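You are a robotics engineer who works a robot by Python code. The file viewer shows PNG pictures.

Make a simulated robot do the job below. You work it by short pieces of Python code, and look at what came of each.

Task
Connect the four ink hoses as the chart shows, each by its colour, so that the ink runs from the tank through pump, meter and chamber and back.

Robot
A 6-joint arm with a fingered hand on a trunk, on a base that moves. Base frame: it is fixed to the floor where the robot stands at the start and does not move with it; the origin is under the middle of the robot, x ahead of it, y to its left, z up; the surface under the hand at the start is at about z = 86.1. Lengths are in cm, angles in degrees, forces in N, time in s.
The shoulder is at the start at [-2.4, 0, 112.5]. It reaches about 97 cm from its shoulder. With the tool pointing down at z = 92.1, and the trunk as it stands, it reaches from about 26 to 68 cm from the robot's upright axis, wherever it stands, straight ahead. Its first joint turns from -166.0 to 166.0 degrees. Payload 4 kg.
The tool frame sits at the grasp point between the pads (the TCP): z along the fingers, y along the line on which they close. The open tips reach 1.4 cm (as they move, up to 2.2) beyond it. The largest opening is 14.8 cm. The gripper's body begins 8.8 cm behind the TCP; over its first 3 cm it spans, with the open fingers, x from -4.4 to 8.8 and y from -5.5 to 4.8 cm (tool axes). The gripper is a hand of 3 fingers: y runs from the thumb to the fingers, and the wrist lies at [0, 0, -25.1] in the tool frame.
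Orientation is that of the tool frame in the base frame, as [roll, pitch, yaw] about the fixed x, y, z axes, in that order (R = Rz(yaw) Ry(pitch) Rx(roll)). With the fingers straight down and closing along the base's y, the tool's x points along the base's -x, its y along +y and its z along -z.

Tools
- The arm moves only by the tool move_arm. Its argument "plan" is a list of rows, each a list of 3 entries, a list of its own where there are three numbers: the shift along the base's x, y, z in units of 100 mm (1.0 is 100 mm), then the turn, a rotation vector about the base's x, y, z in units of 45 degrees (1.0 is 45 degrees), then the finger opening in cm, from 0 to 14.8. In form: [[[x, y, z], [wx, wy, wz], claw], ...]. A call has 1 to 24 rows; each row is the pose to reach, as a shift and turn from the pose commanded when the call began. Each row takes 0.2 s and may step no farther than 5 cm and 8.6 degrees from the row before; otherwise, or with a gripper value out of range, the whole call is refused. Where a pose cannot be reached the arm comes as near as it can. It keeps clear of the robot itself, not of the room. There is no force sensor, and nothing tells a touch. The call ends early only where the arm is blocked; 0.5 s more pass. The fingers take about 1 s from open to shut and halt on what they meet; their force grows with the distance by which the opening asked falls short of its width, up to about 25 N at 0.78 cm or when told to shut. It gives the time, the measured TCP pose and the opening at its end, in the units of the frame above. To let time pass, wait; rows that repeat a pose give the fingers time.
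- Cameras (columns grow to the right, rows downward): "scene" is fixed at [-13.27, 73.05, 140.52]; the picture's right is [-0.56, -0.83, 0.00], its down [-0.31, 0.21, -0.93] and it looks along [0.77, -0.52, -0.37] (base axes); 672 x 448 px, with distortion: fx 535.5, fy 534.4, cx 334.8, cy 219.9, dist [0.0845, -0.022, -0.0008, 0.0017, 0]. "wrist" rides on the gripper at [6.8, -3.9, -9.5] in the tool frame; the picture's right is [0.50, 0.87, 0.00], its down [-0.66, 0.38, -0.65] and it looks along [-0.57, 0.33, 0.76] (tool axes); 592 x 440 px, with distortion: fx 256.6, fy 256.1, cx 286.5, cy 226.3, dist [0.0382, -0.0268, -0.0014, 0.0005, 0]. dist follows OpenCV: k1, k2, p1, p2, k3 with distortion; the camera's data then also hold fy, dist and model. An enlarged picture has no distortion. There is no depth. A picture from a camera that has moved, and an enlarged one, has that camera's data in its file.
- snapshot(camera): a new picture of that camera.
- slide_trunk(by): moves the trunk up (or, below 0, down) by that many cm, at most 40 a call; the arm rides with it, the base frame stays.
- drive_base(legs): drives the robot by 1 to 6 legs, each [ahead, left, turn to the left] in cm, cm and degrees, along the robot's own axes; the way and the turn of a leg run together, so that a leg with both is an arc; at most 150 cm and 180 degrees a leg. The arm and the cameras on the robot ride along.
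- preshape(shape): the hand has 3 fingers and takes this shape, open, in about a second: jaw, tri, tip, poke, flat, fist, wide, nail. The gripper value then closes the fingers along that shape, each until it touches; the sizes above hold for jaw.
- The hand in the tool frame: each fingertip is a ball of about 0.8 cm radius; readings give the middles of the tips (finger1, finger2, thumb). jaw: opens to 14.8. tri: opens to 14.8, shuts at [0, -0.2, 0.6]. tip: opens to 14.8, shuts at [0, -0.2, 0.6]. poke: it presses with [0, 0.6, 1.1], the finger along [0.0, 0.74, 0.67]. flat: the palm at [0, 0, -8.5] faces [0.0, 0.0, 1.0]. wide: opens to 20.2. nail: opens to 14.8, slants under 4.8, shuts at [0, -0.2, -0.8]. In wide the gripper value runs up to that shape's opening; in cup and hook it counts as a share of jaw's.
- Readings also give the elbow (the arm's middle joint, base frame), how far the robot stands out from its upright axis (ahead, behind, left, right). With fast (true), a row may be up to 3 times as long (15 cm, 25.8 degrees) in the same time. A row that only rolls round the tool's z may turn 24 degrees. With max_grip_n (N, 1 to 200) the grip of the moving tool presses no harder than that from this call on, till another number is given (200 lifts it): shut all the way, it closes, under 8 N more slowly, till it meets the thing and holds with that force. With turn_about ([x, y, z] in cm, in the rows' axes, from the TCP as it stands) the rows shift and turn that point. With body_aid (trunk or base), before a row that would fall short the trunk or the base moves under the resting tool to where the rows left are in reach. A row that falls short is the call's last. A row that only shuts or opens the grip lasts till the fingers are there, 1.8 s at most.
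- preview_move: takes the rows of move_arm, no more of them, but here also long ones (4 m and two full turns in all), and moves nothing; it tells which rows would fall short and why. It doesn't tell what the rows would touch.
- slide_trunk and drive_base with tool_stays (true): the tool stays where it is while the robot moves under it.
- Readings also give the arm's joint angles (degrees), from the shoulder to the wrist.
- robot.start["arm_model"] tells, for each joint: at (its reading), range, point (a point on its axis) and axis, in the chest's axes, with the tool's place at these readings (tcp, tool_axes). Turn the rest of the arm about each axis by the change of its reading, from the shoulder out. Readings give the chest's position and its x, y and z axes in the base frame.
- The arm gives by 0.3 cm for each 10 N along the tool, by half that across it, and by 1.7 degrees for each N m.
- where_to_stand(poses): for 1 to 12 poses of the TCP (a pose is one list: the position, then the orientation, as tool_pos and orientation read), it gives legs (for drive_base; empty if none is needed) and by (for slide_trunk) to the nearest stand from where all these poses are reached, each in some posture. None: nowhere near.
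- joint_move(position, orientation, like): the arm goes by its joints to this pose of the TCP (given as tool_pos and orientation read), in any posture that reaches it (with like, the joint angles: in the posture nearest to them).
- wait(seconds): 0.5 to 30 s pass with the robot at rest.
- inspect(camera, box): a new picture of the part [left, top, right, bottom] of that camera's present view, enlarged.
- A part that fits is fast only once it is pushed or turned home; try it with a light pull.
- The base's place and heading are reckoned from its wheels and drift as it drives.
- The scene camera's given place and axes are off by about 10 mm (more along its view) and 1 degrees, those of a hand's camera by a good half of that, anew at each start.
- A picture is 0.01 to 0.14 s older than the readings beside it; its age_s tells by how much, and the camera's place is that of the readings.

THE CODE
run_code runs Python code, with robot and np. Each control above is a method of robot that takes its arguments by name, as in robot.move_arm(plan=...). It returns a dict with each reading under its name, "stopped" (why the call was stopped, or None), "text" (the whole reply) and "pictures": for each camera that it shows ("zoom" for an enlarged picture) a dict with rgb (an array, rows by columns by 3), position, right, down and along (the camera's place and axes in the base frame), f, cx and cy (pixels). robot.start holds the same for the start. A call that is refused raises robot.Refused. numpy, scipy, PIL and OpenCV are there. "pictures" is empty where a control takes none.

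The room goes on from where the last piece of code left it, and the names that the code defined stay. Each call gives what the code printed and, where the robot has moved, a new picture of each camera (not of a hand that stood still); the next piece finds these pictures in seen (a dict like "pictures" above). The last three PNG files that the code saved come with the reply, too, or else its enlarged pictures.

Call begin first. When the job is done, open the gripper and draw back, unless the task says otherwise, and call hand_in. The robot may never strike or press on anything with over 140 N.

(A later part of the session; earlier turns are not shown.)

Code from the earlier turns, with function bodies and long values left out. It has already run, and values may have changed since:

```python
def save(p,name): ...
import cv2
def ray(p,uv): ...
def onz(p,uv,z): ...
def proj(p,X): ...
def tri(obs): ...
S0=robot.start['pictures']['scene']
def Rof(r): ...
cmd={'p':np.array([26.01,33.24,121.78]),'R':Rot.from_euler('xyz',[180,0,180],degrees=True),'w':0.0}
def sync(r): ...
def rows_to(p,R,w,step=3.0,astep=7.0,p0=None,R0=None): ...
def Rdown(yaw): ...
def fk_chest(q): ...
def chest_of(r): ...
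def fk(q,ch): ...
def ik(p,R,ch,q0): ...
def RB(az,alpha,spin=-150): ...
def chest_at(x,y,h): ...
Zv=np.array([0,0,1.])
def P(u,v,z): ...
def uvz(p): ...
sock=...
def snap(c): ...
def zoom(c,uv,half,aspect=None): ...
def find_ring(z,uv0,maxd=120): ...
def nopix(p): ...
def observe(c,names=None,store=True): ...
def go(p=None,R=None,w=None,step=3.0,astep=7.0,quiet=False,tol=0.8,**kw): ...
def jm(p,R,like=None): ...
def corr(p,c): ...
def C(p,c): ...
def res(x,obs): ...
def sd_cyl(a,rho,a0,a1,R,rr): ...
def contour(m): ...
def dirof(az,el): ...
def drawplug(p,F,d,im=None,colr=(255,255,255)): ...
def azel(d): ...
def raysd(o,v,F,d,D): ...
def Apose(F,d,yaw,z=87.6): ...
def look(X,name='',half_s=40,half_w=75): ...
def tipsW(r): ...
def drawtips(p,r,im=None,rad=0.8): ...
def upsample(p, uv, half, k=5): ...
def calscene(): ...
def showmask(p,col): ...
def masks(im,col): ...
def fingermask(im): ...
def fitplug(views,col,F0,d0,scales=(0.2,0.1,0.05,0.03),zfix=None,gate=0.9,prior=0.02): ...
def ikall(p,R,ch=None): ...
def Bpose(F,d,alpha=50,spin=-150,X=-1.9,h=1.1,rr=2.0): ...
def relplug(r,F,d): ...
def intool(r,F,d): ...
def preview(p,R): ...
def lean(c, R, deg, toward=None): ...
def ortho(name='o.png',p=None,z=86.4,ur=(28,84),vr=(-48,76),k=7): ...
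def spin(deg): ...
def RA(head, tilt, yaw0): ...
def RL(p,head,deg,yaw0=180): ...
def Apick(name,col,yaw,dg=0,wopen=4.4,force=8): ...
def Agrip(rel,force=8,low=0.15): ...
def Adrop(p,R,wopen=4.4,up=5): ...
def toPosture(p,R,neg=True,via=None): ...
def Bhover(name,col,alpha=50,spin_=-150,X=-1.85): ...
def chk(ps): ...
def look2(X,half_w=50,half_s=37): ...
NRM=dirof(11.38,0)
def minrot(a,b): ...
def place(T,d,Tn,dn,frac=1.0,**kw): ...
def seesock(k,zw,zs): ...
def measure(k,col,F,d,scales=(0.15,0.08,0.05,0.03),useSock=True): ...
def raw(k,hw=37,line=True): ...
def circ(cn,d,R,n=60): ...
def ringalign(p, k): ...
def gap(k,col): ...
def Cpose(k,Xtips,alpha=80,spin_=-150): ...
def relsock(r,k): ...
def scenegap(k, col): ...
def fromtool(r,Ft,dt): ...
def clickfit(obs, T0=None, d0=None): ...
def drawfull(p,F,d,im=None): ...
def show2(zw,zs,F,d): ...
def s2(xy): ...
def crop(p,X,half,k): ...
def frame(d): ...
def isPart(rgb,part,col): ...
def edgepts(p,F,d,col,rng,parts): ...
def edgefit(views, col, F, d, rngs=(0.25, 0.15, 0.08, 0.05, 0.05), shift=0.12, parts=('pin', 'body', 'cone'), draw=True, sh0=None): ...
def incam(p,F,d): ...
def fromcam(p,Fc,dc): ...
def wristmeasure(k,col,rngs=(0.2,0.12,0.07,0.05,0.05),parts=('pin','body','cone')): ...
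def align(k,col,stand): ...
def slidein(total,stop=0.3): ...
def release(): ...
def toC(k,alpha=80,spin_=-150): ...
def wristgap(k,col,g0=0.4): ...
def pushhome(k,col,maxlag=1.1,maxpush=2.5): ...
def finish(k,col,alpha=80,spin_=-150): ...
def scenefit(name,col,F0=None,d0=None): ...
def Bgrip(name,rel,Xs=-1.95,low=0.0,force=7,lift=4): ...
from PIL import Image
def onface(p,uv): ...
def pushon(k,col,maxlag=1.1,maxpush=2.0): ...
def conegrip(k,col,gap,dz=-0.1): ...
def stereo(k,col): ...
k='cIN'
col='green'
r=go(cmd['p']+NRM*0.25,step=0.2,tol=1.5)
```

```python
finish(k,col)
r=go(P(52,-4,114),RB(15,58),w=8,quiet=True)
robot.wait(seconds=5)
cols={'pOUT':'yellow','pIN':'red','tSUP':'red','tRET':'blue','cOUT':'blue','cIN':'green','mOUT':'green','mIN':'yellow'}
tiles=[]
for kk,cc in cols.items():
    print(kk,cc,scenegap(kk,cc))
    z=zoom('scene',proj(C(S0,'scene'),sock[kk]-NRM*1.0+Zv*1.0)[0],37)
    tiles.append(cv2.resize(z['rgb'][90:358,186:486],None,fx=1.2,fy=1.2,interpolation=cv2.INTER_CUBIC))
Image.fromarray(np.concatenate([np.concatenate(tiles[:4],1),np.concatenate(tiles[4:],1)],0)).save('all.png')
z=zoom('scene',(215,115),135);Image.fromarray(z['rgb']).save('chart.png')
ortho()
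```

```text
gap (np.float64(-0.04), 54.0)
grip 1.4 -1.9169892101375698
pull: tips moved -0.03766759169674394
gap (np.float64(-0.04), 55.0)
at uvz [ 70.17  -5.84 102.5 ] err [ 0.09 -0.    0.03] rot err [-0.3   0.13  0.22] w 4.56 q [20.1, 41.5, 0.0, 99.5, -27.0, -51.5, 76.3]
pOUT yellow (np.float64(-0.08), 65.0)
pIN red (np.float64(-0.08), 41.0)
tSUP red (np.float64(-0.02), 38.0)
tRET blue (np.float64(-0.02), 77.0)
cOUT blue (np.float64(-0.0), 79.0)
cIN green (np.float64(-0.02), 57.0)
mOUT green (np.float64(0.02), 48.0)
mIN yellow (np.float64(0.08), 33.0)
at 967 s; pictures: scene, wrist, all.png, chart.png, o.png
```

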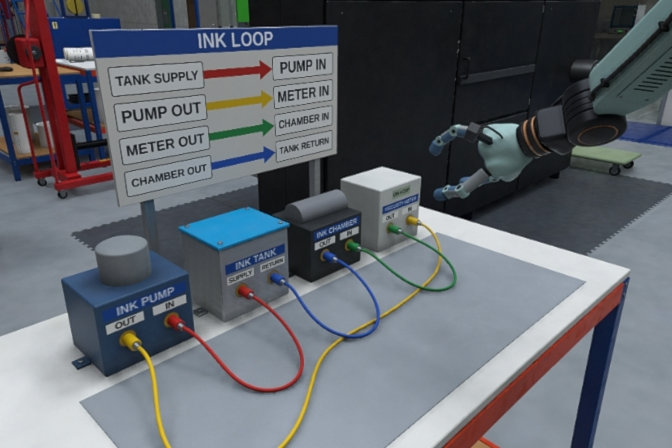

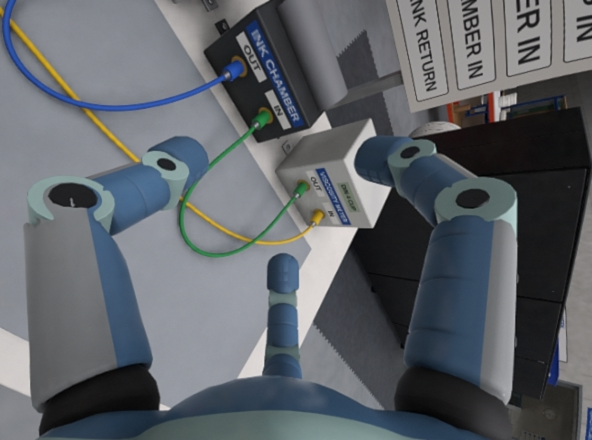

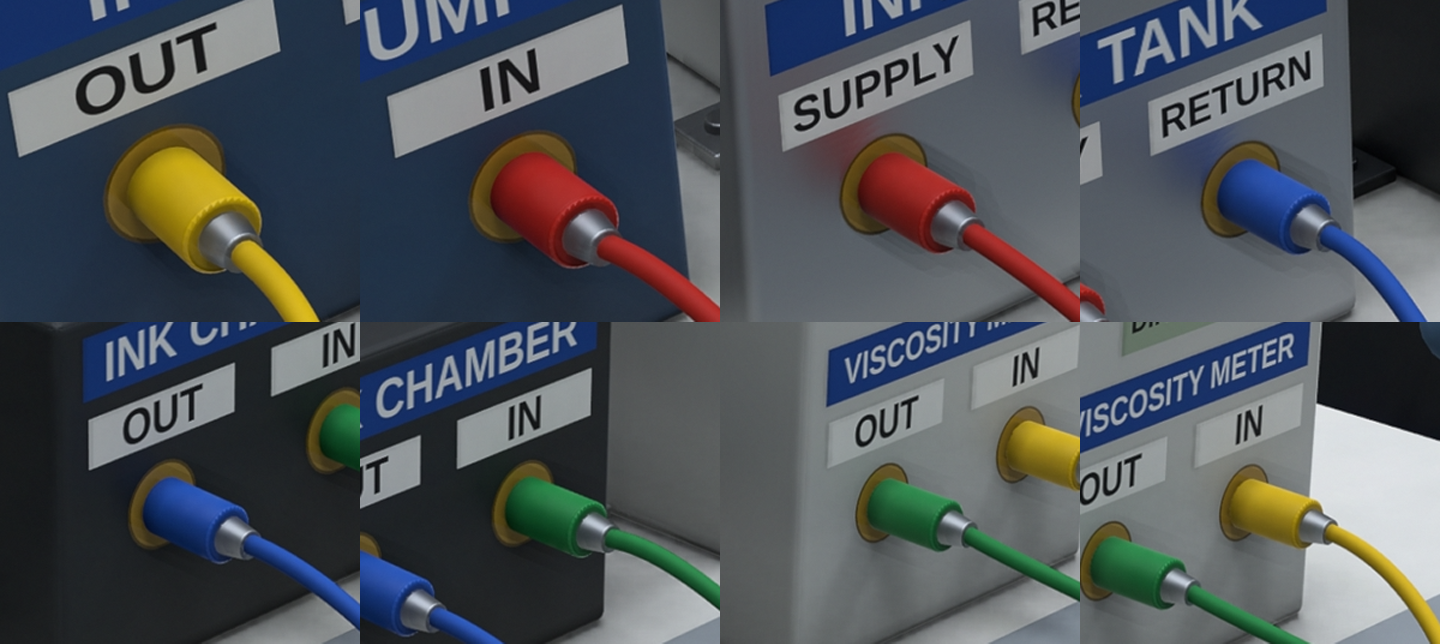

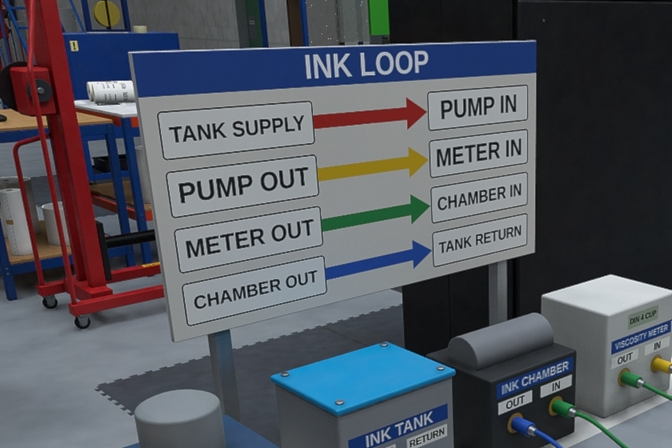

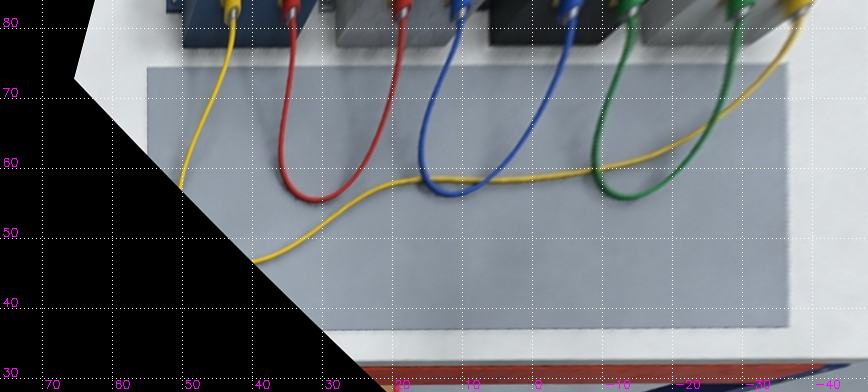

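Request:
hand_in()

```text
Handed in.
```

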